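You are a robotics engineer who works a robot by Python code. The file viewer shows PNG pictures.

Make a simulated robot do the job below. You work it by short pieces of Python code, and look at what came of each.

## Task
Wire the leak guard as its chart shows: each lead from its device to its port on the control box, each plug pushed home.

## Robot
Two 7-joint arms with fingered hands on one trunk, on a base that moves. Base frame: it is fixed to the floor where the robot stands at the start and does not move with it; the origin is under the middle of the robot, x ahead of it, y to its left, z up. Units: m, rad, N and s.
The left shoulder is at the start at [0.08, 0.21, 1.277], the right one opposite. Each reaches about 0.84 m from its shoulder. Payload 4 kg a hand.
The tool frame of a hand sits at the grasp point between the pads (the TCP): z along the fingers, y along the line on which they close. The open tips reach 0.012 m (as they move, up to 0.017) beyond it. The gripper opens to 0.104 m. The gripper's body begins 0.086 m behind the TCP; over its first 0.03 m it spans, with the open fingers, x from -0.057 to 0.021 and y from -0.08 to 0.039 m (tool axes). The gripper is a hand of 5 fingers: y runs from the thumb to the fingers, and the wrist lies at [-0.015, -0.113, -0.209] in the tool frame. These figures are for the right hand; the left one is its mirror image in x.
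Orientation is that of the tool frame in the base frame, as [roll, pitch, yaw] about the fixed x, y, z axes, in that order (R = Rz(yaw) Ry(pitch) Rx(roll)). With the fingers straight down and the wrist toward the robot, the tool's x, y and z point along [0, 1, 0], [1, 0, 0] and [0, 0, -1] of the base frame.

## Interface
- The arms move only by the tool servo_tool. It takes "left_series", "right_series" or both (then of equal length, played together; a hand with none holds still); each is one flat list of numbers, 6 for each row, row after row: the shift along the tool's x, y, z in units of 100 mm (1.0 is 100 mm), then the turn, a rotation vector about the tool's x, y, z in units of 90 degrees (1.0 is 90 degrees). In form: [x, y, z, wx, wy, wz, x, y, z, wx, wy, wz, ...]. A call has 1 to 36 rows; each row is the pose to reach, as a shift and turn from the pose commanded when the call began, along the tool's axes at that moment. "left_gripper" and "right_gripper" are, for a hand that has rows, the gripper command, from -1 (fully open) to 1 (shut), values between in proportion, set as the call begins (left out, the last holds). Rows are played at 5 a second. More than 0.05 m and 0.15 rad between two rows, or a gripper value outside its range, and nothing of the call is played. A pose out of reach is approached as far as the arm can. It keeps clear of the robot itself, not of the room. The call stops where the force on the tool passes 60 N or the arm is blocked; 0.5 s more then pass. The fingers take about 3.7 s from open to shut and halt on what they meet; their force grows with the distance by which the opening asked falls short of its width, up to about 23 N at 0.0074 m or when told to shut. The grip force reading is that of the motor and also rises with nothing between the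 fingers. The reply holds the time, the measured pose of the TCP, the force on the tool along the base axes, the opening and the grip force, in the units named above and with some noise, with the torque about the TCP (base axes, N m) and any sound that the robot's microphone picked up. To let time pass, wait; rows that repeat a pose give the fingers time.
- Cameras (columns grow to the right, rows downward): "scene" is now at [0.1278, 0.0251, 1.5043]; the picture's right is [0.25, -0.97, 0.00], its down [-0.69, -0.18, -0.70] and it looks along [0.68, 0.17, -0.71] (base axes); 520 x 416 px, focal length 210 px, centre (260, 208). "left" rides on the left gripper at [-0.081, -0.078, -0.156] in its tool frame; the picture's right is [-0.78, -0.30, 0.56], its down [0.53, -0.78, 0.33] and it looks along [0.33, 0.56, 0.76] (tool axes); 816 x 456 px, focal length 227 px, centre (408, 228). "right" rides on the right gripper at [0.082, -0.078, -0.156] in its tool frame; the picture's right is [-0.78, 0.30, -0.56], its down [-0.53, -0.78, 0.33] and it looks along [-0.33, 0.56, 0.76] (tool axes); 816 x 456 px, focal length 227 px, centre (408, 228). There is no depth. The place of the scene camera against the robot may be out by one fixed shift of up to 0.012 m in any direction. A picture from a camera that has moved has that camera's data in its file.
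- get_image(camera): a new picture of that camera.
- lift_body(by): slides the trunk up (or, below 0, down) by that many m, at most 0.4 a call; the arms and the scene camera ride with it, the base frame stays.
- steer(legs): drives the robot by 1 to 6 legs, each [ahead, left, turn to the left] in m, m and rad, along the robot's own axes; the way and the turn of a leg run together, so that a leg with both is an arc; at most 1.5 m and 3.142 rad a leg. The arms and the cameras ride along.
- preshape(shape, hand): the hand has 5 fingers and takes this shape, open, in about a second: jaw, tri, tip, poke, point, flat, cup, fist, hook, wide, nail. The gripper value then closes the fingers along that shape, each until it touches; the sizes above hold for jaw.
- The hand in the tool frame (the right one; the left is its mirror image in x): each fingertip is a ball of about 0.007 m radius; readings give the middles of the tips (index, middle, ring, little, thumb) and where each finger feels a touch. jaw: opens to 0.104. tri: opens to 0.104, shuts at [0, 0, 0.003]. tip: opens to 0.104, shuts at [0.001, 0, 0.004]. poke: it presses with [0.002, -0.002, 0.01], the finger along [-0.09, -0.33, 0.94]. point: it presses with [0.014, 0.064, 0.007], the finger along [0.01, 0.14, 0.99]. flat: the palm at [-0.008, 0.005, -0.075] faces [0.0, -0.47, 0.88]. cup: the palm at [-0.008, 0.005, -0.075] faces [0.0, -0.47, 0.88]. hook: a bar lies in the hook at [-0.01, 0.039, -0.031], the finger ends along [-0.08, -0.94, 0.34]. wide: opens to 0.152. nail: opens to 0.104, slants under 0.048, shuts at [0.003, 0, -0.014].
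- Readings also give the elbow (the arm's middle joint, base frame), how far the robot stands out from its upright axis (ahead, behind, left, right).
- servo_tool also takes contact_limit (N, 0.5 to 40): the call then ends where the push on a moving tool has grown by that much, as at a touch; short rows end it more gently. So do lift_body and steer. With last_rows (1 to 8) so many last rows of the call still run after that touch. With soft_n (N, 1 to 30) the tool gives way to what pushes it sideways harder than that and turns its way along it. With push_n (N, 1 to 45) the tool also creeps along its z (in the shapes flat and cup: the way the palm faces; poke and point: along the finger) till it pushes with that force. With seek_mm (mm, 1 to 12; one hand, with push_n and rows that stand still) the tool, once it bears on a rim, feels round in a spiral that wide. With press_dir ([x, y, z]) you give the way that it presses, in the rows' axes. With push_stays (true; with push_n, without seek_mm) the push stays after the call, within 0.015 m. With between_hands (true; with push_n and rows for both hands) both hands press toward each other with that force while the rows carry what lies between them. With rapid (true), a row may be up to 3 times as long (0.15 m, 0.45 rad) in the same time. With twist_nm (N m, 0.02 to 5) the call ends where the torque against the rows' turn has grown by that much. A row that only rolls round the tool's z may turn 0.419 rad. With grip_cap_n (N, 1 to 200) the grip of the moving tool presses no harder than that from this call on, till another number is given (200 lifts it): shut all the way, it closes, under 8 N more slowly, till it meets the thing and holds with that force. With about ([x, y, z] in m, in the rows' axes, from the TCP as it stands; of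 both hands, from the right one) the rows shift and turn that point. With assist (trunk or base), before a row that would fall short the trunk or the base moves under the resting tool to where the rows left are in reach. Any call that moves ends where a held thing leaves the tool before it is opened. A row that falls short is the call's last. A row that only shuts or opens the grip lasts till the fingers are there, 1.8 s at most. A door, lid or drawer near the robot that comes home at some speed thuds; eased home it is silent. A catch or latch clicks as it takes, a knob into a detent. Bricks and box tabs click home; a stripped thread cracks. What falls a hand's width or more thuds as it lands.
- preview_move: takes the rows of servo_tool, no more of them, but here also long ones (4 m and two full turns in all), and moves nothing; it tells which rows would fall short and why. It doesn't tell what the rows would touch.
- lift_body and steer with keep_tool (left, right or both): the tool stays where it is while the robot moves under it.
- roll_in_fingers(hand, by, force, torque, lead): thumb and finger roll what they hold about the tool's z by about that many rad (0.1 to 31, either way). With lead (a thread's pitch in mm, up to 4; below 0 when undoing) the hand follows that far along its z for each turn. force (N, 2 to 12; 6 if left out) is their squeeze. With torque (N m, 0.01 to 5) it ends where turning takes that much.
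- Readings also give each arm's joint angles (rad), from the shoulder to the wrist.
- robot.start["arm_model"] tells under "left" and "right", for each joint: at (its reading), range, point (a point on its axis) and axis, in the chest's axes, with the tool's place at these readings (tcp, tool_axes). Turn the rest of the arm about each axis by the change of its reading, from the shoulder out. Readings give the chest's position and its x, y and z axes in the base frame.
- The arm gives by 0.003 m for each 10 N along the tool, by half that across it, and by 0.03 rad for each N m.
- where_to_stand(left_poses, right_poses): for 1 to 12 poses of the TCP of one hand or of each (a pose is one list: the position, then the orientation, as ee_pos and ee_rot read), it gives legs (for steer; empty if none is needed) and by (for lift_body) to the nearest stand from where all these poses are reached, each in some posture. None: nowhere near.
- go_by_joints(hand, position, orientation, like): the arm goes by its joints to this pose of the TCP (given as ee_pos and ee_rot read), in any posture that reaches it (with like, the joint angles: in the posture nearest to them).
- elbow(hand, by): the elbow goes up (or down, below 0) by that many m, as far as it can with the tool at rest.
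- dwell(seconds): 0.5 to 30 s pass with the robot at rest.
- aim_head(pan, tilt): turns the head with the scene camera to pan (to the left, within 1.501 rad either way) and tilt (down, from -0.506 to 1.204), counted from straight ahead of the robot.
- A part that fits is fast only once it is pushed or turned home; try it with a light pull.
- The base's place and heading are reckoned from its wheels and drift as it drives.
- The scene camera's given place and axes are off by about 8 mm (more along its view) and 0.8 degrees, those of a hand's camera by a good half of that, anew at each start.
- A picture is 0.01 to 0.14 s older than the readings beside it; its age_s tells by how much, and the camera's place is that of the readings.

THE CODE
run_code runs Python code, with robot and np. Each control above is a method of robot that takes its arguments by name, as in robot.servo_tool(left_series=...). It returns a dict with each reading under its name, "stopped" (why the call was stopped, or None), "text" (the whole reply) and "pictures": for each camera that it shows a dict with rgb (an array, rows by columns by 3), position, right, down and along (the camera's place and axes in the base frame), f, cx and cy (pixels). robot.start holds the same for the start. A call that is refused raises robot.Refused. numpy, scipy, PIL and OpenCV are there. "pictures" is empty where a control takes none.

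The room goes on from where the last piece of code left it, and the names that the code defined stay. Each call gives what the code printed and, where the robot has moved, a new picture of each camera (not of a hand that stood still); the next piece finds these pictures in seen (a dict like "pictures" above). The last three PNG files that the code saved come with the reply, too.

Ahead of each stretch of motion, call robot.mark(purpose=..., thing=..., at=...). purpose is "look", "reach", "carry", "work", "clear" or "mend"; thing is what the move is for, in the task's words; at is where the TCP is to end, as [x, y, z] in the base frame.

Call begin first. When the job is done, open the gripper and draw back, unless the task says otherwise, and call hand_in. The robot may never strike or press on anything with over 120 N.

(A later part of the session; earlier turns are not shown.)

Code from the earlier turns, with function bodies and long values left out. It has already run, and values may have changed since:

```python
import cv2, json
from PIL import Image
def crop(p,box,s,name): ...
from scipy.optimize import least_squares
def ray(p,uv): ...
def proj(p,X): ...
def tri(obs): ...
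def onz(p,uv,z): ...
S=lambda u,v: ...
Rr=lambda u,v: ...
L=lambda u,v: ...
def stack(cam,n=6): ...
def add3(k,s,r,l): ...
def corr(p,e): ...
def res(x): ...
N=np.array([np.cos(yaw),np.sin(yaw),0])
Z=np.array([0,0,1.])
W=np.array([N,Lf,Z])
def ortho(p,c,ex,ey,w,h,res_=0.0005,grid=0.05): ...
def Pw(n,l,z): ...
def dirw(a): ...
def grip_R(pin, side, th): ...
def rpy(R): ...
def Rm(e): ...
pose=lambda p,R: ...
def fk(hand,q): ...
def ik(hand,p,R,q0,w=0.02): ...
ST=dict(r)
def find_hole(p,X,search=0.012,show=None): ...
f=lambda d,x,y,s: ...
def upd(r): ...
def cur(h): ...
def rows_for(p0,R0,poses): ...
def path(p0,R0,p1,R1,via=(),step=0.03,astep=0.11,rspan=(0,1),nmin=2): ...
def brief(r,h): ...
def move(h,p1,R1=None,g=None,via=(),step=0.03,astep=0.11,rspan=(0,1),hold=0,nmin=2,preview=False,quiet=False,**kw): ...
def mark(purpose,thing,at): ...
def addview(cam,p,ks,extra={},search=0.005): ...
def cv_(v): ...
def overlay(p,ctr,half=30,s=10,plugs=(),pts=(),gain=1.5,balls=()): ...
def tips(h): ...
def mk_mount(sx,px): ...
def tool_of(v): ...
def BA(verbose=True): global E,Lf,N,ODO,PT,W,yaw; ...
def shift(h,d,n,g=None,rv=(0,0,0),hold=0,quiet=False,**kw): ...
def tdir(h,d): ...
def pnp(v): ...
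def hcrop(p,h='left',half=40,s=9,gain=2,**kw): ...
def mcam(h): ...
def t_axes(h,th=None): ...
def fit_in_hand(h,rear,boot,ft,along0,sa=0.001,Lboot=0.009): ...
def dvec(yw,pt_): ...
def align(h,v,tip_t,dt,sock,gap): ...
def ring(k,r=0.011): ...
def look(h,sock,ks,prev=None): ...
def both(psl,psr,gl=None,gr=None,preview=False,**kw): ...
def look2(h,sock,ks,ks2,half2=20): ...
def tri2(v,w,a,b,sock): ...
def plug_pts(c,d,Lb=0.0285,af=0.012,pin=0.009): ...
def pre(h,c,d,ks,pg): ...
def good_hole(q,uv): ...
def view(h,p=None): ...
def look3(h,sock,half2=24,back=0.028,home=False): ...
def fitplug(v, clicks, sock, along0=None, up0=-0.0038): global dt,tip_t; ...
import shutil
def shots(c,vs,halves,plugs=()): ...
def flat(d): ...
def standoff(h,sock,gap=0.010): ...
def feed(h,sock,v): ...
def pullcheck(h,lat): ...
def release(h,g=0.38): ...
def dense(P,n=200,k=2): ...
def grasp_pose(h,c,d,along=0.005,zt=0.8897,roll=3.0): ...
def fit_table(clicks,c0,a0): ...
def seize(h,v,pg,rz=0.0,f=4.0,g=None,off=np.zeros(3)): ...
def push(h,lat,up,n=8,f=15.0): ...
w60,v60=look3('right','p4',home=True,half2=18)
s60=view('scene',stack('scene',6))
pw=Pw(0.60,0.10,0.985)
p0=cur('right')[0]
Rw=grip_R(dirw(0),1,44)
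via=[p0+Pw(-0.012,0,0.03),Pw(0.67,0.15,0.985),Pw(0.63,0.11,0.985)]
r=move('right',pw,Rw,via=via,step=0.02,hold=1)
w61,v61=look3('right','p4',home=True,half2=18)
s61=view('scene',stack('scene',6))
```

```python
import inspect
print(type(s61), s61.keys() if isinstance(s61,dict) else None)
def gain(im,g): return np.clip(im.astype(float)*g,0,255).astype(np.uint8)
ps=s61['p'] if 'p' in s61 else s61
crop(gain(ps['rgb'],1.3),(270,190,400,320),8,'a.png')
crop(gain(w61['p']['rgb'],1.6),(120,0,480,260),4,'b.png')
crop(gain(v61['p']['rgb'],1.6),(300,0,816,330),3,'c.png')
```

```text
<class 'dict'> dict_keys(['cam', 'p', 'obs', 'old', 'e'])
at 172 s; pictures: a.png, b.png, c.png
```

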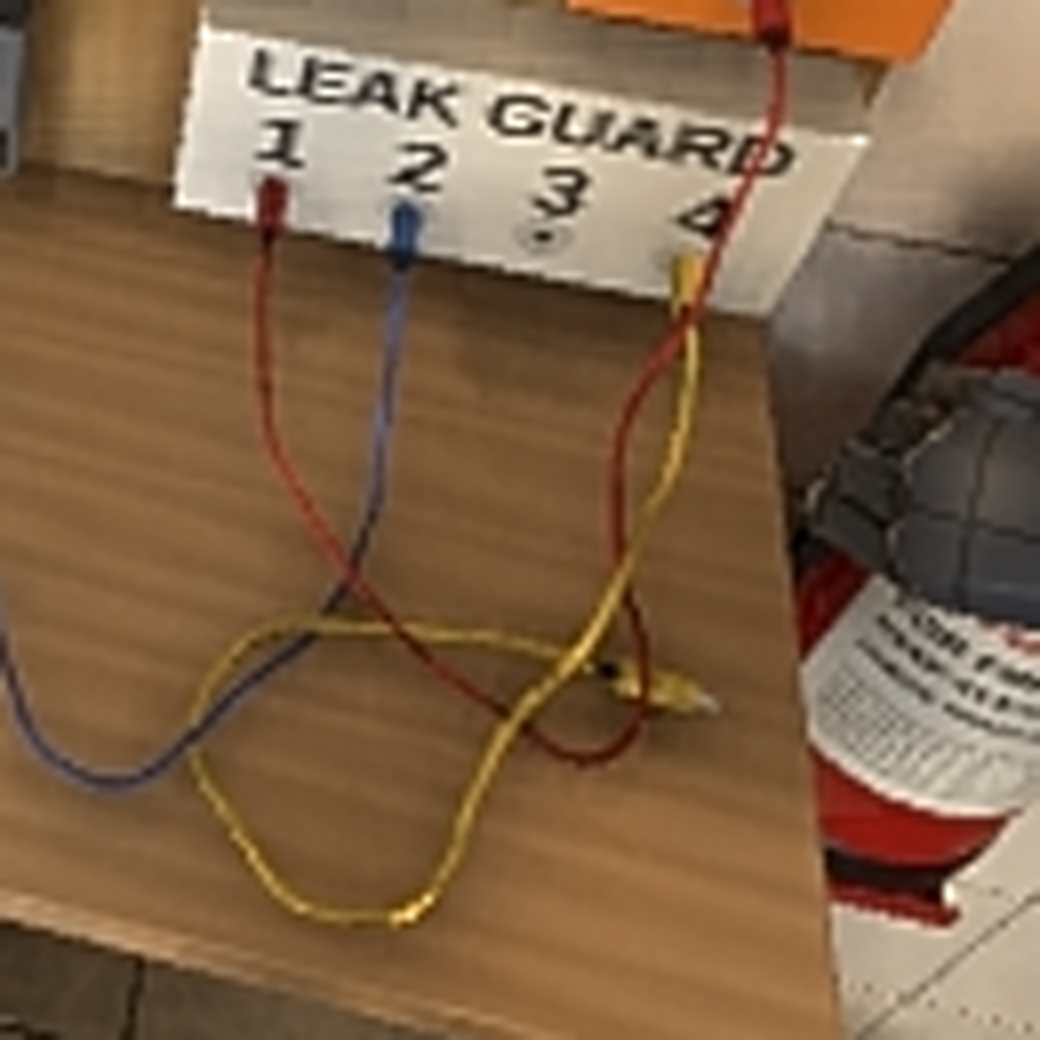

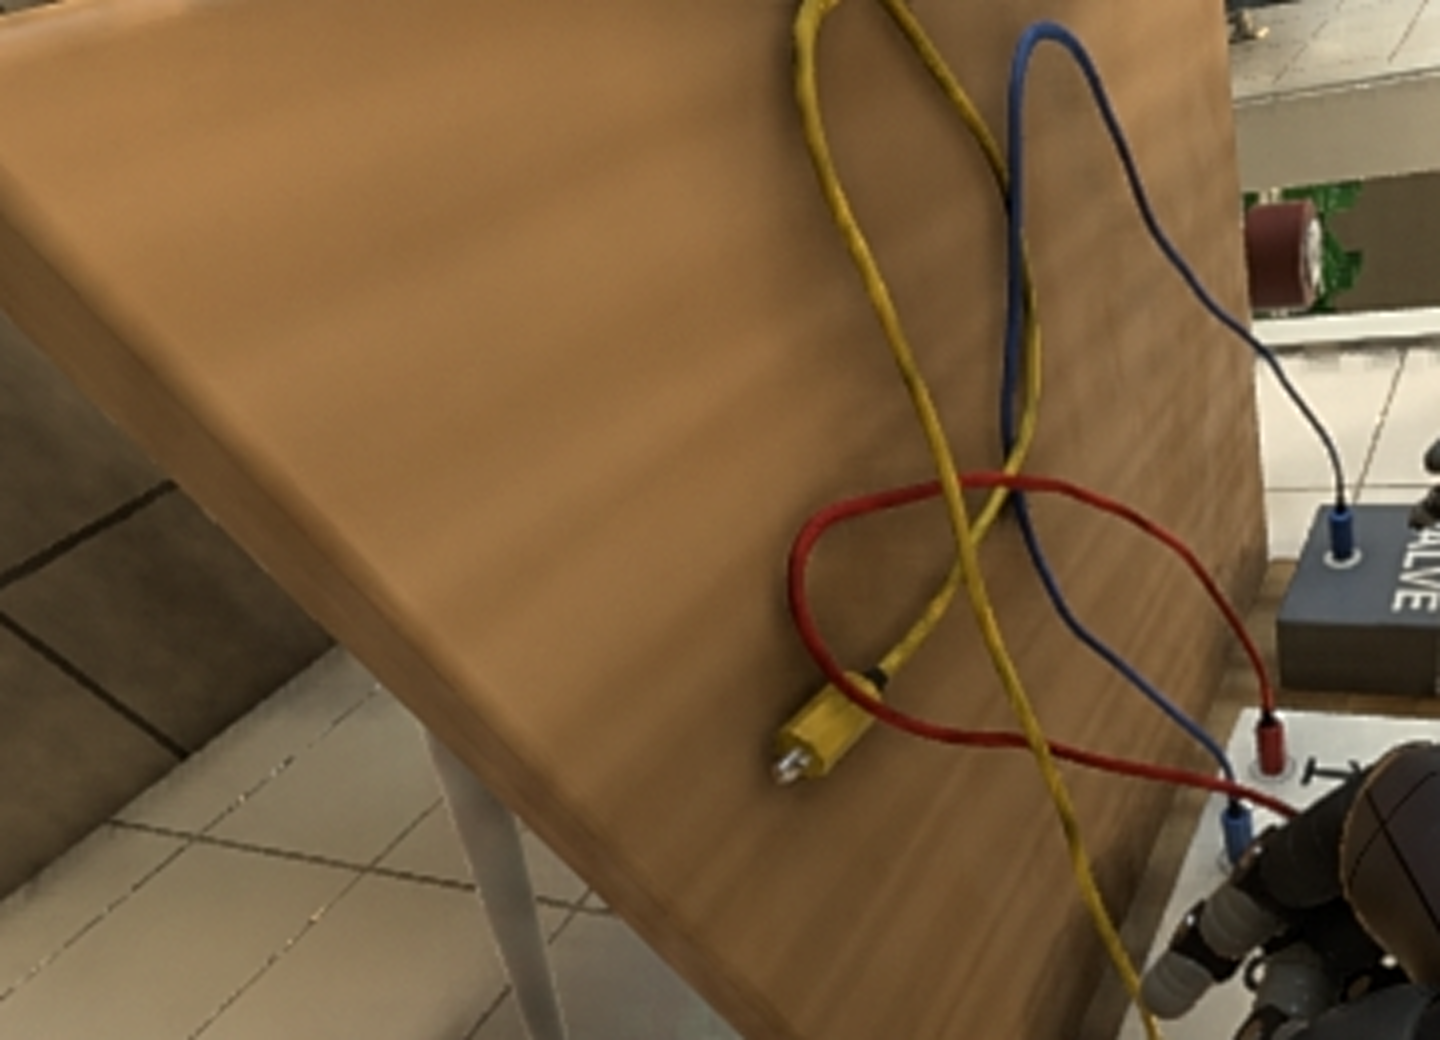

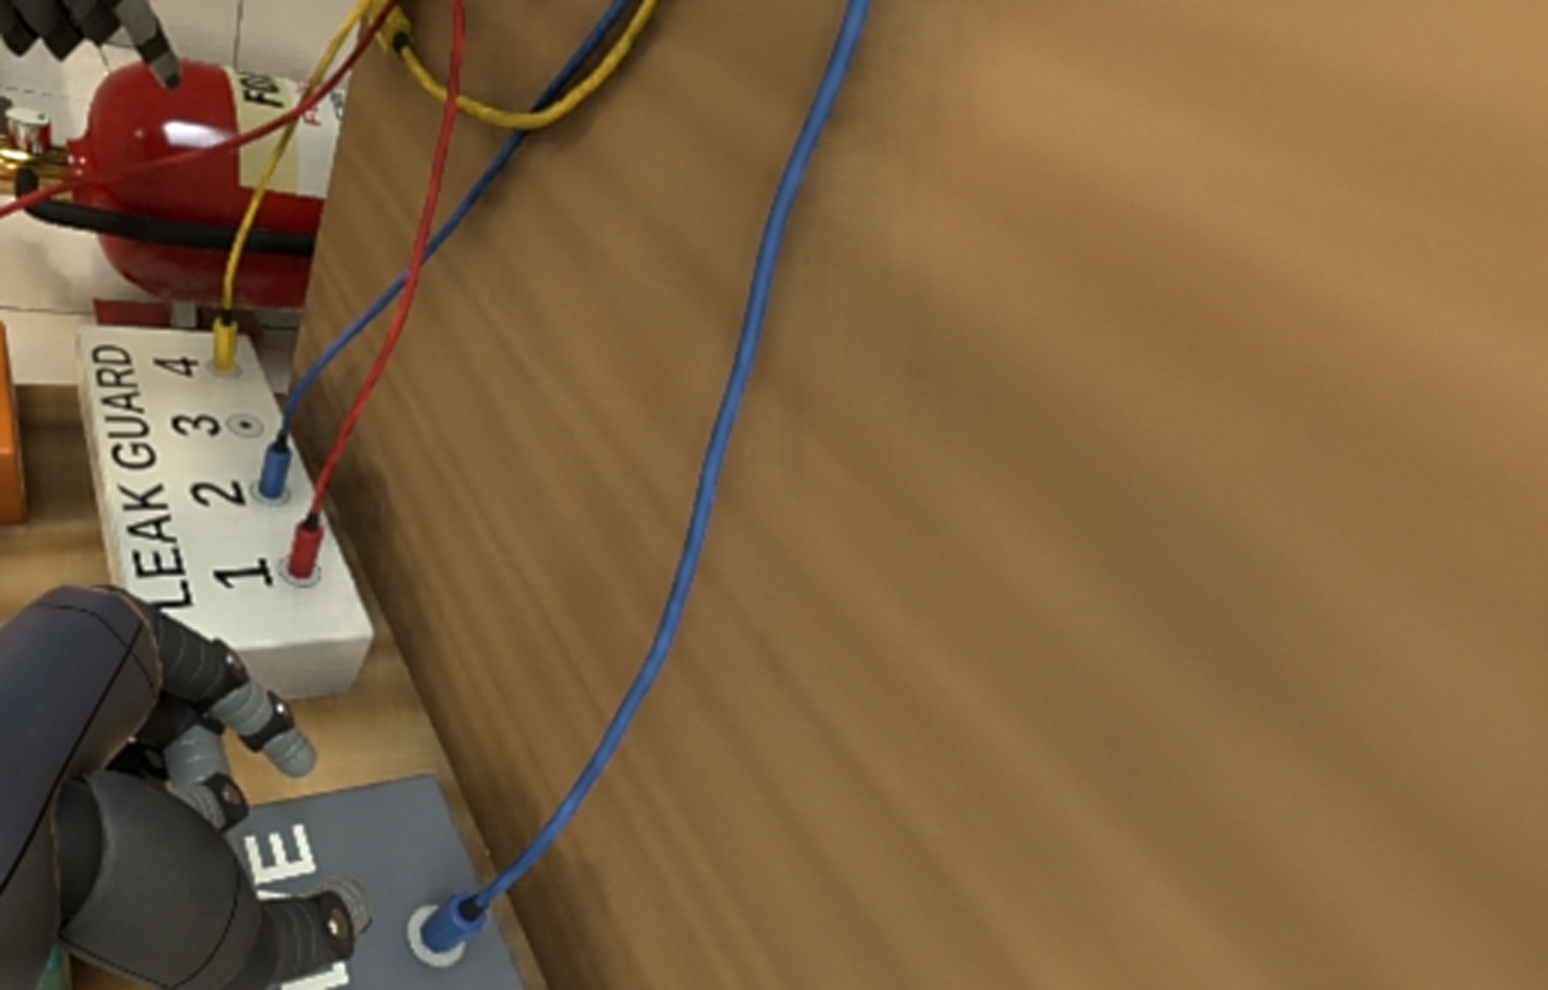

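```python
qs,qr,ql=cv_(s61),cv_(w61),cv_(v61)
def px(P,o,s): return np.array(o)+np.array(P,float)/s
S_=lambda P:px(P,(270,190),8); R_=lambda P:px(P,(120,0),4); L_=lambda P:px(P,(300,0),3)
ys=S_([(600,668),(550,653),(500,640),(450,634),(400,630),(350,626),(310,626),(275,632),(240,655),(210,690),(192,735),(197,770),(230,825),(270,885),(310,913),(360,918),(410,913),(440,880),(465,820),(490,760),(520,710),(570,662),(610,600),(640,540),(680,460),(692,380),(690,330)])
yrA=R_([(878,675),(915,640),(945,595),(975,540),(1005,485),(1025,430),(1035,370),(1033,300),(1020,240),(1003,180),(985,135),(940,70),(890,0)])
yrB=R_([(820,0),(803,40),(808,110),(840,210),(880,290),(920,390),(952,490),(968,560),(1000,660),(1040,750),(1070,830),(1095,920),(1140,1000)])
ylA=L_([(402,42),(420,72),(455,100),(490,117),(530,122),(565,107),(600,75),(630,35),(650,0)])
ylB=L_([(362,0),(325,60),(295,125),(265,180),(240,240),(228,310)])
def height(uv,q,track,zr=(0.875,1.0)):
    T=dense(track,600);zs=np.arange(*zr,0.0005);X=np.array([onz(qs,uv,z) for z in zs]);U=proj(q,X)
    D=np.linalg.norm(U[:,None]-T[None],axis=2).min(1);i=D.argmin();return W@X[i],D[i]
np.set_printoptions(precision=4,suppress=True,linewidth=160)
print('yellow')
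for i,uv in enumerate(ys):
    a,da=height(uv,qr,yrA if i<15 else yrB);b,db=height(uv,ql,ylA if i<15 else ylB)
    print(i,a,round(da,1),b,round(db,1))
rs=S_([(266,240),(262,330),(272,440),(310,520),(355,582),(400,632),(460,682),(520,730),(555,755),(585,762),(620,748),(642,700),(642,640),(622,570),(617,480),(635,400),(690,315),(730,220),(770,130),(778,50)])
rr=R_([(1272,712),(1255,650),(1220,590),(1180,545),(1120,510),(1060,487),(1000,480),(940,487),(870,503),(820,520),(798,570),(803,630),(835,680),(880,712),(950,737),(1020,742),(1100,762),(1200,782),(1290,812)])
rl=L_([(313,520),(345,430),(390,340),(415,270),(440,170),(452,90),(458,0)])
print('red')
for i,uv in enumerate(rs[:16]):
    a,da=height(uv,qr,rr[:11] if i<9 else rr[9:],(0.875,1.06));b,db=height(uv,ql,rl)
    print(i,a,round(da,1),b,round(db,1))
bs=S_([(400,270),(390,380),(380,490),(352,575),(315,630),(260,678),(200,735),(160,770),(110,783),(60,758),(20,690),(0,630)])
br=R_([(1237,805),(1215,755),(1150,692),(1080,635),(1045,575),(1020,510),(1008,420),(1013,300),(1014,180),(1018,70),(1045,30),(1085,60),(1120,140),(1160,235),(1215,305),(1275,365),(1325,440),(1342,505)])
bl=L_([(280,440),(310,375),(365,315),(420,260),(470,200),(520,135),(570,70),(622,0)])
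print('blue')
for i,uv in enumerate(bs):
    a,da=height(uv,qr,br[:11] if i<9 else br[9:]);b,db=height(uv,ql,bl)
    print(i,a,round(da,1),b,round(db,1))
```

```text
yellow
0 [0.5635 0.1856 0.8925] 1.0 [0.5714 0.1817 0.8795] 0.2
1 [0.5676 0.2036 0.8885] 0.1 [0.5697 0.2027 0.885 ] 0.1
2 [0.5708 0.2222 0.8845] 0.0 [0.5689 0.2229 0.8875] 0.1
3 [0.568  0.2421 0.885 ] 0.1 [0.5689 0.2418 0.8835] 0.1
4 [0.5638 0.2621 0.8865] 0.0 [0.5674 0.2611 0.8805] 0.1
5 [0.5604 0.2819 0.8865] 0.1 [0.5634 0.2812 0.8815] 0.1
6 [0.5569 0.2975 0.8855] 0.0 [0.559  0.2971 0.882 ] 0.2
7 [0.5509 0.311  0.885 ] 0.1 [0.5523 0.3108 0.8825] 0.2
8 [0.5369 0.3236 0.8855] 0.2 [0.5394 0.3233 0.881 ] 0.1
9 [0.5197 0.3332 0.884 ] 0.2 [0.5211 0.333  0.8815] 0.1
10 [0.5009 0.3373 0.881 ] 0.2 [0.5039 0.337  0.875 ] 28.2
11 [0.4874 0.3335 0.881 ] 0.2 [0.4903 0.3331 0.875 ] 54.5
12 [0.4696 0.3185 0.8805] 0.1 [0.4721 0.318  0.875 ] 93.0
13 [0.4515 0.3014 0.88  ] 0.6 [0.4535 0.3009 0.875 ] 136.3
14 [0.4443 0.2865 0.882 ] 12.2 [0.4472 0.2856 0.875 ] 149.7
15 [0.4475 0.2687 0.881 ] 0.1 [0.45   0.2677 0.875 ] 176.7
16 [0.4524 0.2519 0.8845] 0.2 [0.4564 0.2501 0.875 ] 155.3
17 [0.4662 0.2423 0.8865] 0.1 [0.4713 0.2399 0.875 ] 123.5
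18 [0.4876 0.2356 0.8935] 0.2 [0.4966 0.2316 0.875 ] 82.1
19 [0.5098 0.2288 0.9005] 0.2 [0.5211 0.2238 0.879 ] 50.5
20 [0.5296 0.2195 0.9065] 0.2 [0.5341 0.2176 0.8985] 27.1
21 [0.5501 0.203  0.914 ] 0.2 [0.5498 0.2032 0.9145] 3.7
22 [0.5751 0.1903 0.9235] 0.2 [0.5744 0.1907 0.9245] 0.1
23 [0.5993 0.181  0.9325] 0.2 [0.601  0.1801 0.93  ] 0.1
24 [0.6363 0.1663 0.94  ] 0.2 [0.6367 0.1662 0.9395] 0.1
25 [0.6722 0.1622 0.948 ] 0.2 [0.6727 0.162  0.9475] 0.1
26 [0.6953 0.1631 0.9525] 9.9 [0.699  0.1616 0.9485] 0.1
red
0 [0.7035 0.3412 0.949 ] 0.1 [0.7048 0.3412 0.9475] 0.1
1 [0.6577 0.3369 0.9425] 0.1 [0.6585 0.3368 0.9415] 0.2
2 [0.614  0.3254 0.9265] 0.1 [0.6144 0.3254 0.926 ] 0.1
3 [0.5875 0.3053 0.9145] 0.1 [0.5872 0.3053 0.915 ] 0.2
4 [0.5683 0.2843 0.907 ] 0.1 [0.5683 0.2843 0.907 ] 0.1
5 [0.5542 0.2645 0.901 ] 0.1 [0.5542 0.2645 0.901 ] 0.1
6 [0.5417 0.2396 0.8955] 0.1 [0.5432 0.2391 0.893 ] 0.1
7 [0.5333 0.2141 0.885 ] 0.1 [0.5388 0.2117 0.875 ] 6.9
8 [0.5304 0.199  0.8775] 0.1 [0.5317 0.1983 0.875 ] 15.9
9 [0.5264 0.1898 0.885 ] 0.0 [0.5318 0.187  0.875 ] 17.8
10 [0.537  0.1759 0.8825] 0.1 [0.5411 0.1736 0.875 ] 12.6
11 [0.5558 0.1689 0.889 ] 0.2 [0.5641 0.1644 0.875 ] 14.9
12 [0.573  0.1727 0.904 ] 0.1 [0.5914 0.1633 0.875 ] 18.7
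13 [0.5878 0.1864 0.9265] 0.1 [0.623  0.1703 0.875 ] 18.5
14 [0.6056 0.1971 0.959 ] 0.1 [0.6691 0.171  0.875 ] 17.6
15 [0.6188 0.1999 0.9925] 0.2 [0.7163 0.1616 0.875 ] 16.2
blue
0 [0.7028 0.2823 0.947 ] 0.2 [0.7023 0.2824 0.9475] 0.1
1 [0.6553 0.2803 0.9295] 0.2 [0.6553 0.2803 0.9295] 0.1
2 [0.6195 0.2763 0.9   ] 0.1 [0.6202 0.2762 0.899 ] 0.2
3 [0.5845 0.2828 0.886 ] 0.1 [0.5857 0.2825 0.884 ] 0.2
4 [0.558  0.2949 0.8815] 0.1 [0.5588 0.2947 0.88  ] 0.1
5 [0.5307 0.3144 0.8825] 0.2 [0.5312 0.3143 0.8815] 0.2
6 [0.4997 0.3345 0.885 ] 0.1 [0.5047 0.3339 0.875 ] 32.6
7 [0.4826 0.3473 0.8835] 0.1 [0.4866 0.347  0.875 ] 72.4
8 [0.4694 0.365  0.891 ] 0.7 [0.4766 0.3649 0.875 ] 105.5
9 [0.4751 0.3852 0.889 ] 0.2 [0.4815 0.3856 0.875 ] 109.0
10 [0.4967 0.4056 0.892 ] 0.1 [0.4954 0.4054 0.8945] 81.7
11 [0.5197 0.4188 0.892 ] 0.1 [0.5018 0.4161 0.9255] 48.7
at 172 s; pictures: none, as the robot has not moved
```

```python
print(np.array(ST['left_fingertips']),np.array(ST['right_fingertips']),ST['left_width'])
print([k for k in ST.keys()])
# local spline fit of the yellow A strand and the blue strand to all three views
def fitcurve(P0,obs,w=0.02):
    P0=np.array(P0,float)
    def f(x):
        C=dense(x.reshape(-1,3),300,k=3)@W;r=[]
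        for q,tr in obs:
            U=proj(q,C)
            for uv in tr:
                i=np.clip(np.linalg.norm(U-uv,axis=1).argmin(),1,298);t=U[i+1]-U[i-1];t/=np.linalg.norm(t);d=uv-U[i];r.append(t[0]*d[1]-t[1]*d[0])
        return np.r_[r,(x-P0.ravel())/0.01]
    s=least_squares(f,P0.ravel(),x_scale=0.001,diff_step=1e-4);print('rms',np.sqrt(np.mean(s.fun**2)));return dense(s.x.reshape(-1,3),300,k=3)
YA=fitcurve([(0.567,0.183,0.8865),(0.569,0.23,0.884),(0.562,0.28,0.885),(0.545,0.318,0.884),(0.502,0.337,0.882),(0.455,0.305,0.882)],[(qs,ys[:14]),(qr,yrA),(ql,ylA)])
BL=fitcurve([(0.7028,0.2823,0.947),(0.655,0.28,0.9295),(0.6195,0.2763,0.90),(0.585,0.2828,0.885),(0.531,0.3144,0.882),(0.483,0.347,0.885)],[(qs,bs[:8]),(qr,br[:10]),(ql,bl)])
print(YA[::20]);print(BL[130::20])
D=np.linalg.norm(YA[:220,None,:2]-BL[None,:,:2],axis=2);D[190:]=1;i,j=np.unravel_index(D.argmin(),D.shape);print(i,j,YA[i],BL[j])
ty=YA[i-5]-YA[i+5];tb=BL[j-5]-BL[j+5];print(np.degrees(np.arctan2(ty[1],ty[0])),np.degrees(np.arctan2(tb[1],tb[0])),np.linalg.norm(np.diff(YA[:i],axis=0),axis=1).sum())
XC=YA[i].copy()
for side,th,a in [(-1,46,-62),(-1,35,-62),(-1,25,-62),(1,15,-62)]:
    R=grip_R(dirw(a),side,th);print(side,th,a,'wrist',W@(Pw(*XC)+R@[0.015,-0.113,-0.209]),'cam',W@(Pw(*XC)+R@[-0.081,-0.078,-0.156]))
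    move('left',Pw(XC[0],XC[1],0.8902),R,via=[Pw(0.58,0.40,1.0)],preview=True)
```

```text
[[ 0.      0.0235  0.0035]
 [ 0.0083 -0.0034 -0.0482]
 [ 0.0249 -0.0071 -0.0561]
 [ 0.036  -0.0096 -0.0622]
 [-0.0003 -0.025   0.0032]] [[-0.0001  0.0239  0.0043]
 [-0.0089 -0.0038 -0.0472]
 [-0.0251 -0.0074 -0.0561]
 [-0.0363 -0.008  -0.0623]
 [ 0.0001 -0.0241  0.0027]] 0.0348
['stopped', 'text', 'clock', 'left_ee_pos', 'left_ee_rot', 'left_force', 'left_moment', 'left_width', 'left_grip_force', 'left_shape', 'left_fingertips', 'left_joint angles', 'left_elbow', 'right_ee_pos', 'right_ee_rot', 'right_force', 'right_moment', 'right_width', 'right_grip_force', 'right_shape', 'right_fingertips', 'right_joint angles', 'right_elbow', 'trunk travel left (down, up)', 'robot x, y, heading', 'stands out', 'chest position', 'chest axes', 'head pan, tilt', 'pictures', "left joints allow a turn about the tool's z of", 'stopped in row 5 (left hand)', 'left_mean force', 'left_touch', 'right_mean force', 'stopped in row 9 (left hand)', "right joints allow a turn about the tool's z of", 'heard', 'right_touch', 'stopped in row 6 (right hand)', 'stopped in row 5 (right hand)']
rms 0.41503741037932046
rms 0.2449857454478985
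[[0.5667 0.1829 0.8856]
 [0.5685 0.1982 0.8861]
 [0.5695 0.2132 0.886 ]
 [0.5696 0.2281 0.8854]
 [0.5688 0.2429 0.8847]
 [0.5673 0.2578 0.8839]
 [0.5649 0.2728 0.8834]
 [0.5617 0.2881 0.8834]
 [0.557  0.3028 0.8837]
 [0.5498 0.316  0.8839]
 [0.5392 0.3263 0.8837]
 [0.5254 0.3332 0.8829]
 [0.51   0.3362 0.882 ]
 [0.4944 0.3352 0.881 ]
 [0.48   0.3298 0.8804]]
[[0.6073 0.2784 0.8931]
 [0.5917 0.2816 0.887 ]
 [0.5761 0.2871 0.8831]
 [0.5611 0.2947 0.8811]
 [0.5465 0.3037 0.8806]
 [0.5323 0.3136 0.8813]
 [0.5181 0.3237 0.8826]
 [0.5041 0.3335 0.8843]
 [0.4899 0.3423 0.8859]]
150 192 [0.5596 0.2956 0.8836] [0.5596 0.2955 0.881 ]
-72.56222284688361 -30.075979522124765 0.11304794270140098
-1 46 -62 wrist [0.5937 0.4722 1.0395] cam [0.5494 0.481  0.9337]
14 every row is in reach
left fingertips at the last pose, as now bent (base frame): [[0.592, 0.138, 0.886], [0.612, 0.176, 0.928], [0.617, 0.171, 0.946], [0.619, 0.168, 0.958], [0.64, 0.15, 0.887]]
-1 35 -62 wrist [0.6088 0.4436 1.0634] cam [0.5553 0.4698 0.9649]
14 every row is in reach
left fingertips at the last pose, as now bent (base frame): [[0.592, 0.139, 0.886], [0.614, 0.168, 0.933], [0.619, 0.16, 0.949], [0.622, 0.155, 0.961], [0.64, 0.151, 0.887]]
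-1 25 -62 wrist [0.6243 0.4146 1.0793] cam [0.563  0.4552 0.9907]
15 every row is in reach
left fingertips at the last pose, as now bent (base frame): [[0.592, 0.139, 0.885], [0.616, 0.16, 0.936], [0.622, 0.149, 0.95], [0.625, 0.143, 0.961], [0.64, 0.151, 0.886]]
1 15 -62 wrist [0.4276 0.3031 1.0816] cam [0.5085 0.2255 1.0552]
26 every row is in reach
left fingertips at the last pose, as now bent (base frame): [[0.639, 0.151, 0.885], [0.607, 0.165, 0.933], [0.599, 0.183, 0.937], [0.594, 0.194, 0.94], [0.591, 0.14, 0.886]]
at 172 s; pictures: scene
```

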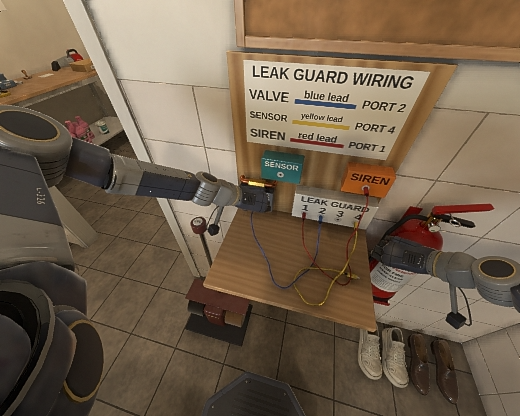

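```python
Rp=grip_R(dirw(-64),-1,35);pp=Pw(0.5585,0.299,0.8899);ph=pp-Rp[:,2]*0.022
mark('reach','yellow lead',pp)
r=move('left',ph,Rp,g=0.6,via=[Pw(0.56,0.40,1.01)],hold=1)
v62=view('left');w62=view('right');s62=view('scene')
print(W@tool_of(v62)[0],W@cur('left')[0])
def showc(vs,c,halves,curves=(),balls=(),name='a.png',gain=1.8):
    ims=[]
    for v,hf in zip(vs,halves):
        s=300//hf;a,v['o']=overlay(cv_(v),c,hf,s,pts=[c],gain=gain,balls=balls);v['s']=s;v['xo']=600*len(ims)
        for C in curves:
            U=np.round((proj(cv_(v),C@W)-v['o'])*s).astype(np.int32);cv2.polylines(a,[U],False,(0,255,0),1)
        ims.append(a)
    Image.fromarray(np.hstack(ims)).save(name)
p,R=cur('left');ft=np.array(ST['left_fingertips'])
showc([v62,w62,s62],Pw(0.5585,0.299,0.885),[50,30,20],[YA[60:230],BL[120:280]],[p+R@ft[0],p+R@ft[4]])
```

```text
clock: 175.8
left_ee_pos: [0.6113, 0.163, 0.906]
left_ee_rot: [3.138, -0.61, -1.367]
left_force: [0.0, -0.6, 0.7]
left_moment: [0.01, 0.02, 0.01]
left_width: 0.0206
left_grip_force: 0.2
left_shape: tip
left_fingertips: [[0.0005, 0.0169, 0.0036], [0.0083, -0.0034, -0.0482], [0.0251, -0.0069, -0.0545], [0.036, -0.0096, -0.0622], [0.0002, -0.0193, 0.003]]
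left_joint angles: [0.166, 1.468, -2.243, 0.991, -0.202, 0.986, 0.365]
left_elbow: [0.5843, 0.5076, 1.2644]
left joints allow a turn about the tool's z of: [3.142, -6.283]
robot x, y, heading: [0.1575, 0.334, -0.246]
chest position: [0.1611, 0.3283, 1.285]
panel pos [0.5514 0.3101 0.906 ] F [ 0.1495 -0.5811  0.7   ] stopped None
left [] right ['sensor'] pnp [ 0.      0.0001  0.     -0.0006  0.      0.0003] [0.   0.02]
scene ['p3', 'sensor'] pnp [ 0.     -0.0001  0.      0.0005 -0.      0.0002] [-0.03  0.01  0.03 -0.02]
[0.5535 0.3099 0.9062] [0.5514 0.3101 0.906 ]
at 176 s; pictures: scene, left, a.png
```

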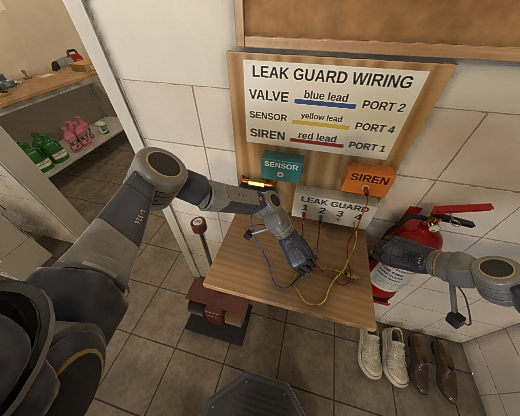

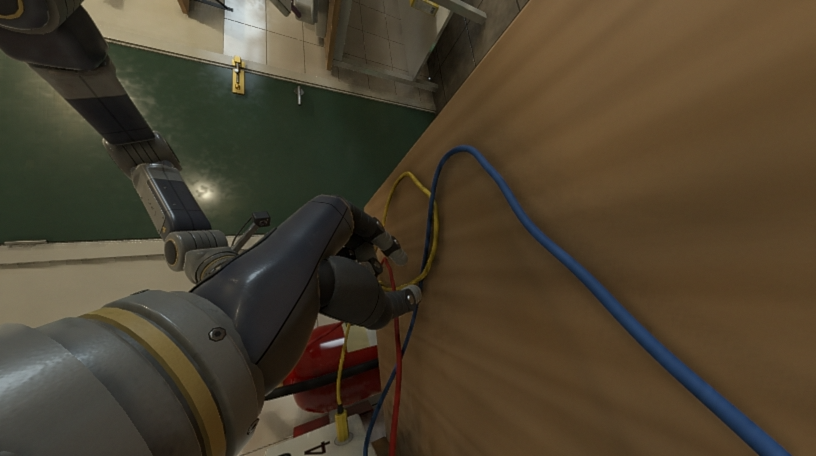

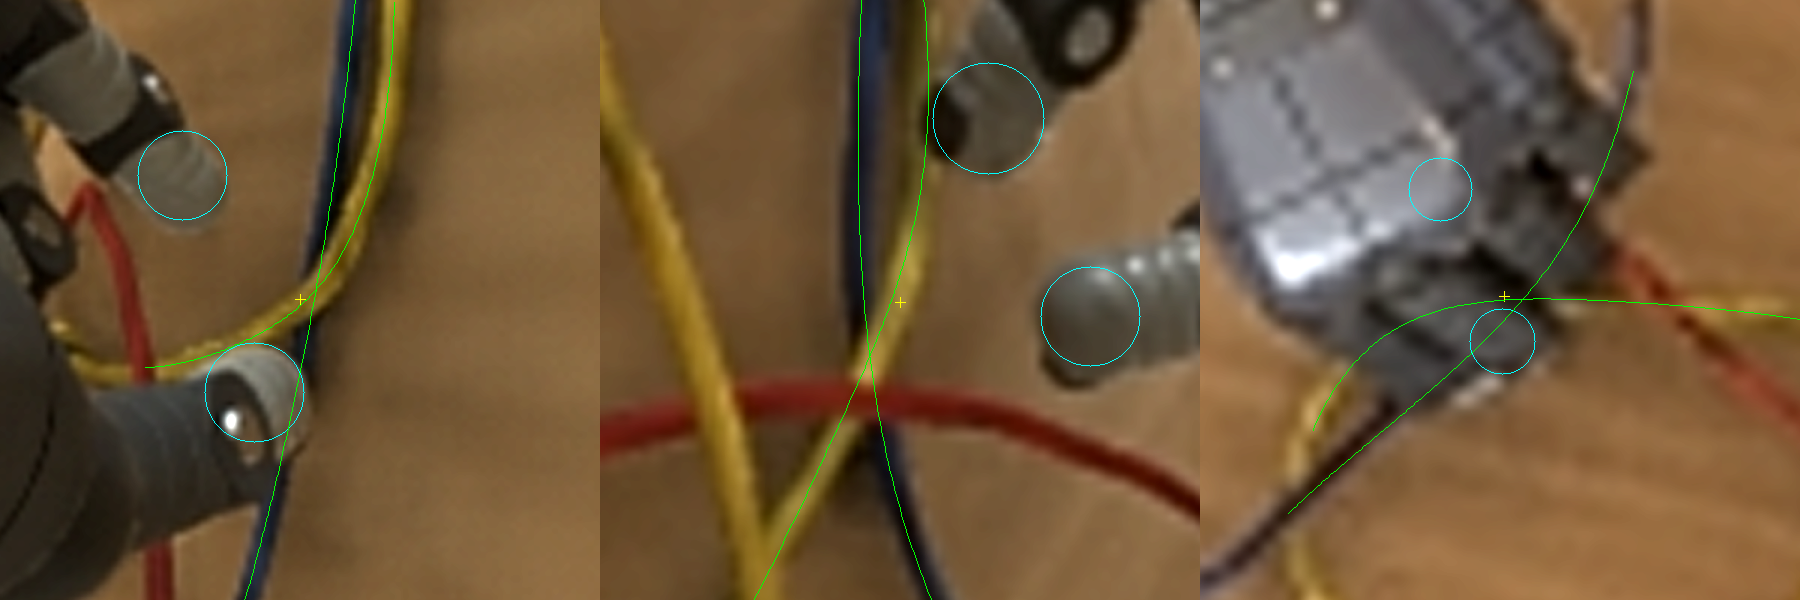

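```python
h='left'
r=shift(h,pp+Pw(-0.0005,0,0.001)-cur(h)[0],4,quiet=True,contact_limit=4.0);print(r['stopped'],W@cur(h)[0])
r=shift(h,[0,0,0],3,push_n=3.5,press_dir=tdir(h,-Z),quiet=True);print(W@cur(h)[0],r[h+'_force'],r[h+'_moment'],r.get(h+'_touch'),r[h+'_width'])
if cur(h)[0][2]<0.8925:
    r=shift(h,[0,0,0],2,g=1.0,hold=4,push_n=3.0,press_dir=tdir(h,-Z))
v63=view('left');w63=view('right')
p,R=cur('left');ft=np.array(ST['left_fingertips'])
showc([v63,w63],p+R@(ft[0]+ft[4])/2,[30,20],[],[p+R@ft[0],p+R@ft[4]],gain=2.3)
```

```text
None [0.5597 0.2992 0.8931]
[0.5592 0.2995 0.8915] [0.0, 0.6, 4.0] [-0.03, 0.05, -0.01] [[-0.0032, 0.0194, 0.0124], None, None, None, [-0.0033, -0.022, 0.0115]] 0.0182
clock: 181.4
left_ee_pos: [0.6159, 0.1511, 0.8929]
left_ee_rot: [-3.14, -0.607, -1.37]
left_force: [-0.4, -0.2, 3.1]
left_mean force: [0.13, 0.15, 2.78]
left_moment: [0.01, 0.04, 0.0]
left_width: 0.0001
left_grip_force: 23.4
left_shape: tip
left_fingertips: [[-0.001, 0.0058, 0.0053], [0.008, -0.0024, -0.0588], [0.0248, -0.0041, -0.0649], [0.0366, -0.0062, -0.0709], [0.0004, -0.007, 0.0047]]
left_joint angles: [0.117, 1.417, -2.236, 0.904, -0.206, 1.002, 0.354]
left_elbow: [0.5853, 0.4921, 1.2497]
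left joints allow a turn about the tool's z of: [3.142, -6.283]
robot x, y, heading: [0.1575, 0.334, -0.246]
chest position: [0.1608, 0.3282, 1.2851]
panel pos [0.5588 0.2998 0.8929] F [-0.3376 -0.2933  3.1   ] stopped None
left [] right ['sensor'] pnp [ 0.      0.0001  0.     -0.0004  0.0001  0.0002] [0.   0.01]
at 181 s; pictures: scene, left, a.png
```

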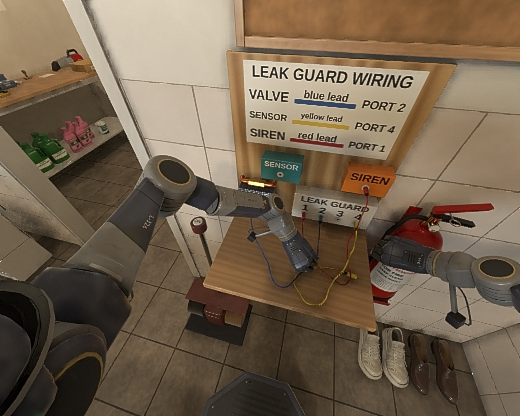

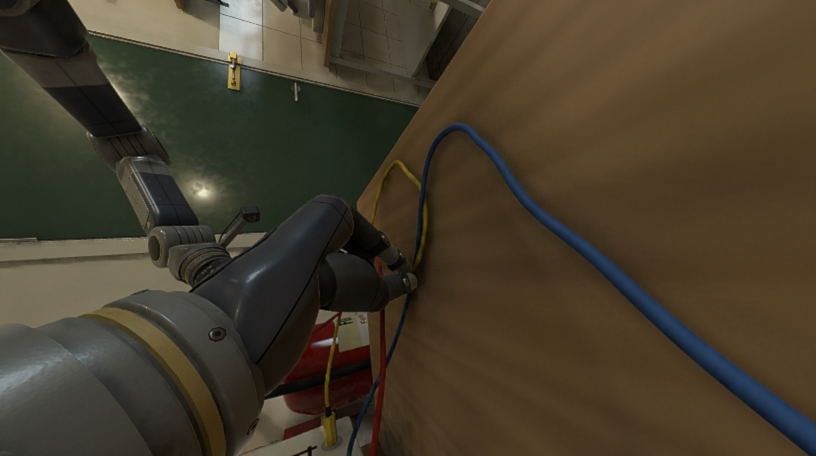

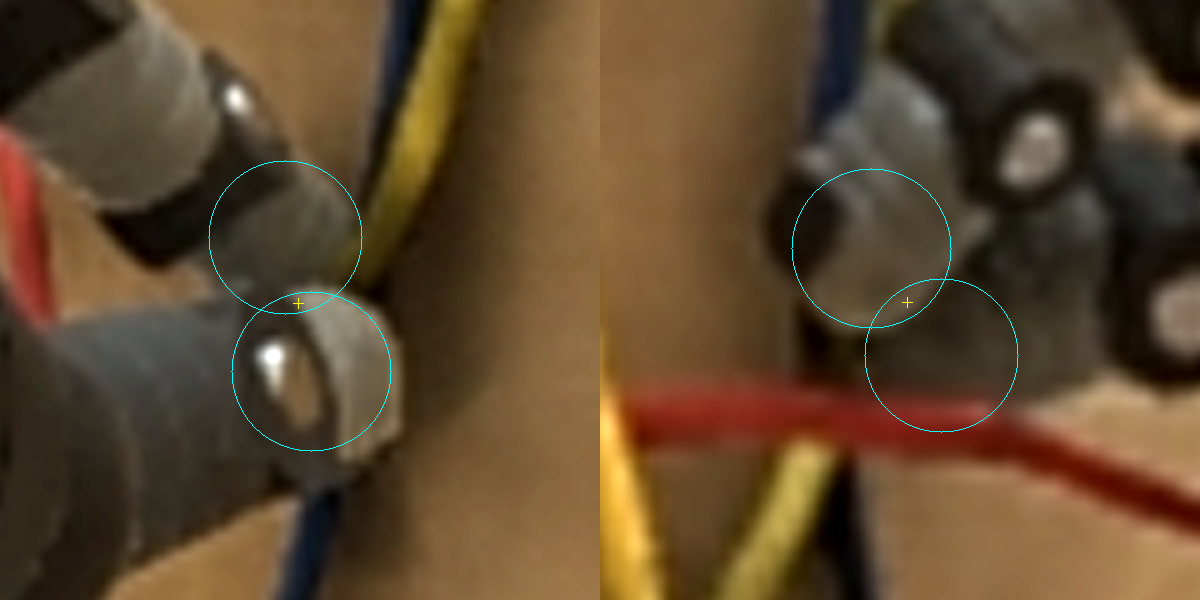

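```python
mark('carry','yellow lead',Pw(0.55,0.41,1.03))
r=move('left',Pw(0.553,0.318,0.912),via=[Pw(0.559,0.300,0.905)],step=0.007)
v64=view('left');w64=view('right')
p,R=cur('left');ft=np.array(ST['left_fingertips'])
showc([v64,w64],p+R@(ft[0]+ft[4])/2,[60,60],[],[p+R@ft[0],p+R@ft[4]],gain=2.3)
```

```text
clock: 182.9
left_ee_pos: [0.6155, 0.1699, 0.9105]
left_ee_rot: [-3.14, -0.607, -1.37]
left_force: [-0.2, -0.4, 0.3]
left_moment: [0.0, -0.04, -0.02]
left_width: 0.0001
left_grip_force: 22.6
left_shape: tip
left_fingertips: [[-0.001, 0.0058, 0.0053], [0.008, -0.0024, -0.0588], [0.0244, -0.0043, -0.0658], [0.037, -0.0051, -0.0695], [0.0004, -0.007, 0.0047]]
left_joint angles: [0.19, 1.475, -2.238, 1.007, -0.215, 0.991, 0.365]
left_elbow: [0.5876, 0.5131, 1.268]
left joints allow a turn about the tool's z of: [3.142, -6.283]
robot x, y, heading: [0.1575, 0.334, -0.246]
chest position: [0.1611, 0.3283, 1.285]
panel pos [0.5538 0.3179 0.9105] F [-0.0941 -0.4372  0.3   ] stopped None
left [] right ['sensor'] pnp [ 0.      0.0001  0.     -0.0003  0.0001  0.0002] [0.   0.01]
at 183 s; pictures: scene, left, a.png
```

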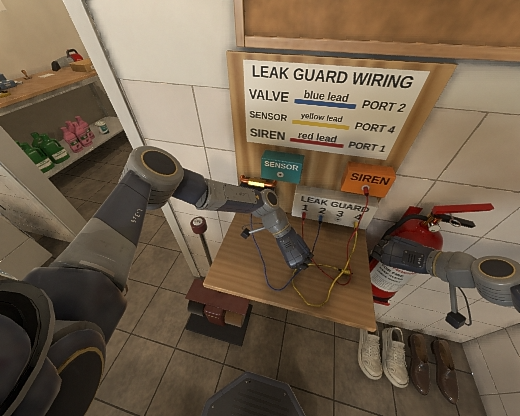

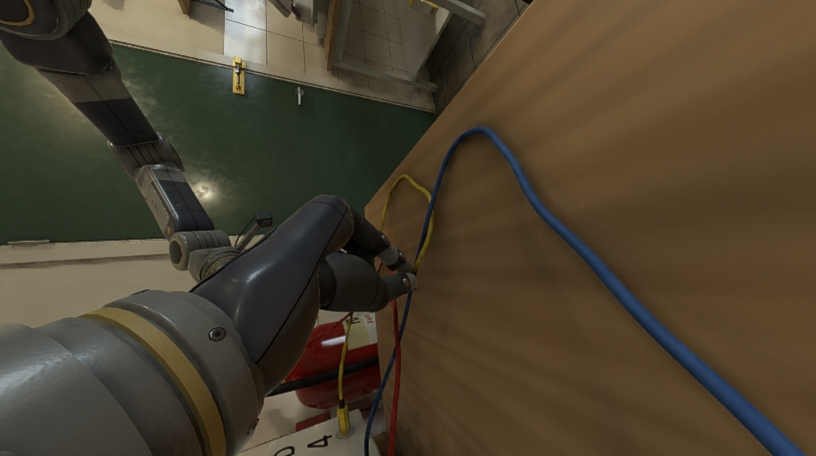

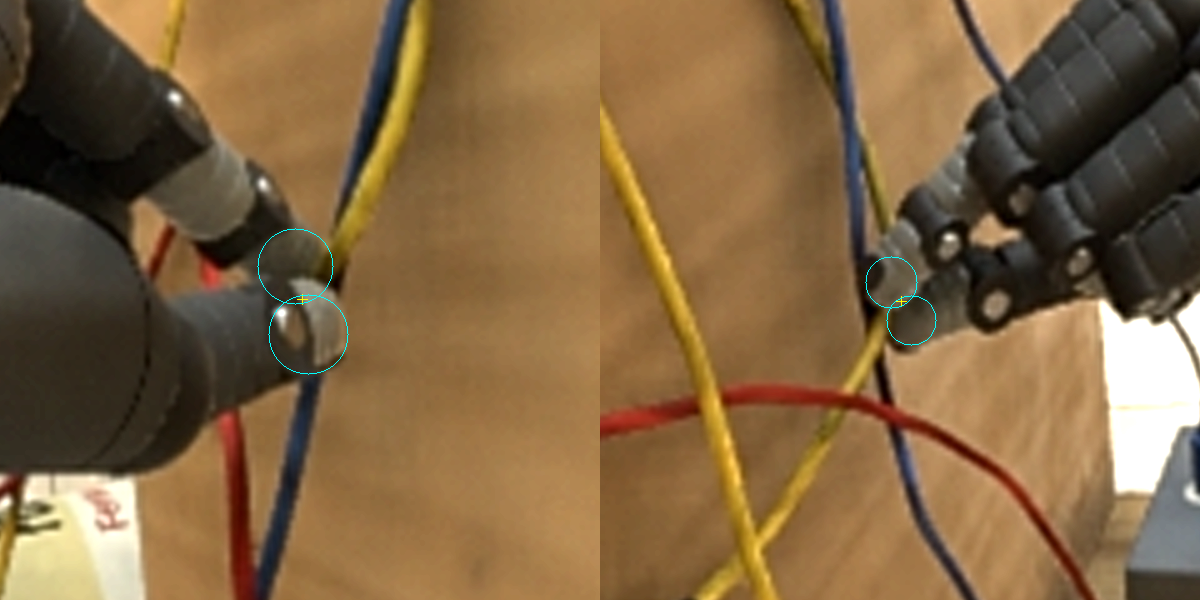

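```python
v64=view('left',stack('left',8));w64=view('right',stack('right',8));s64=view('scene',stack('scene',8))
showc([v64,w64,s64],p+R@(ft[0]+ft[4])/2,[25,20,15],[],[],gain=2.6)
crop(gain(w64['p']['rgb'],1.6),(240,0,480,260),4,'b.png')
crop(gain(v64['p']['rgb'],1.9),(320,100,580,456),3,'c.png')
print(v64['o'],w64['o'],s64['o'],ST.get('left_touch'),r.get('left_touch'))
```

```text
left [] right ['sensor'] pnp [ 0.      0.0001  0.     -0.0003  0.0001  0.0002] [0.   0.01]
scene ['p3', 'sensor'] pnp [ 0.     -0.0001  0.      0.0005 -0.0001  0.0003] [-0.03  0.01  0.03 -0.02]
(np.int64(383), np.int64(252)) (np.int64(374), np.int64(81)) (np.int64(289), np.int64(249)) [[-0.0032, 0.0194, 0.0124], None, None, None, [-0.0033, -0.022, 0.0115]] None
at 183 s; pictures: a.png, b.png, c.png
```

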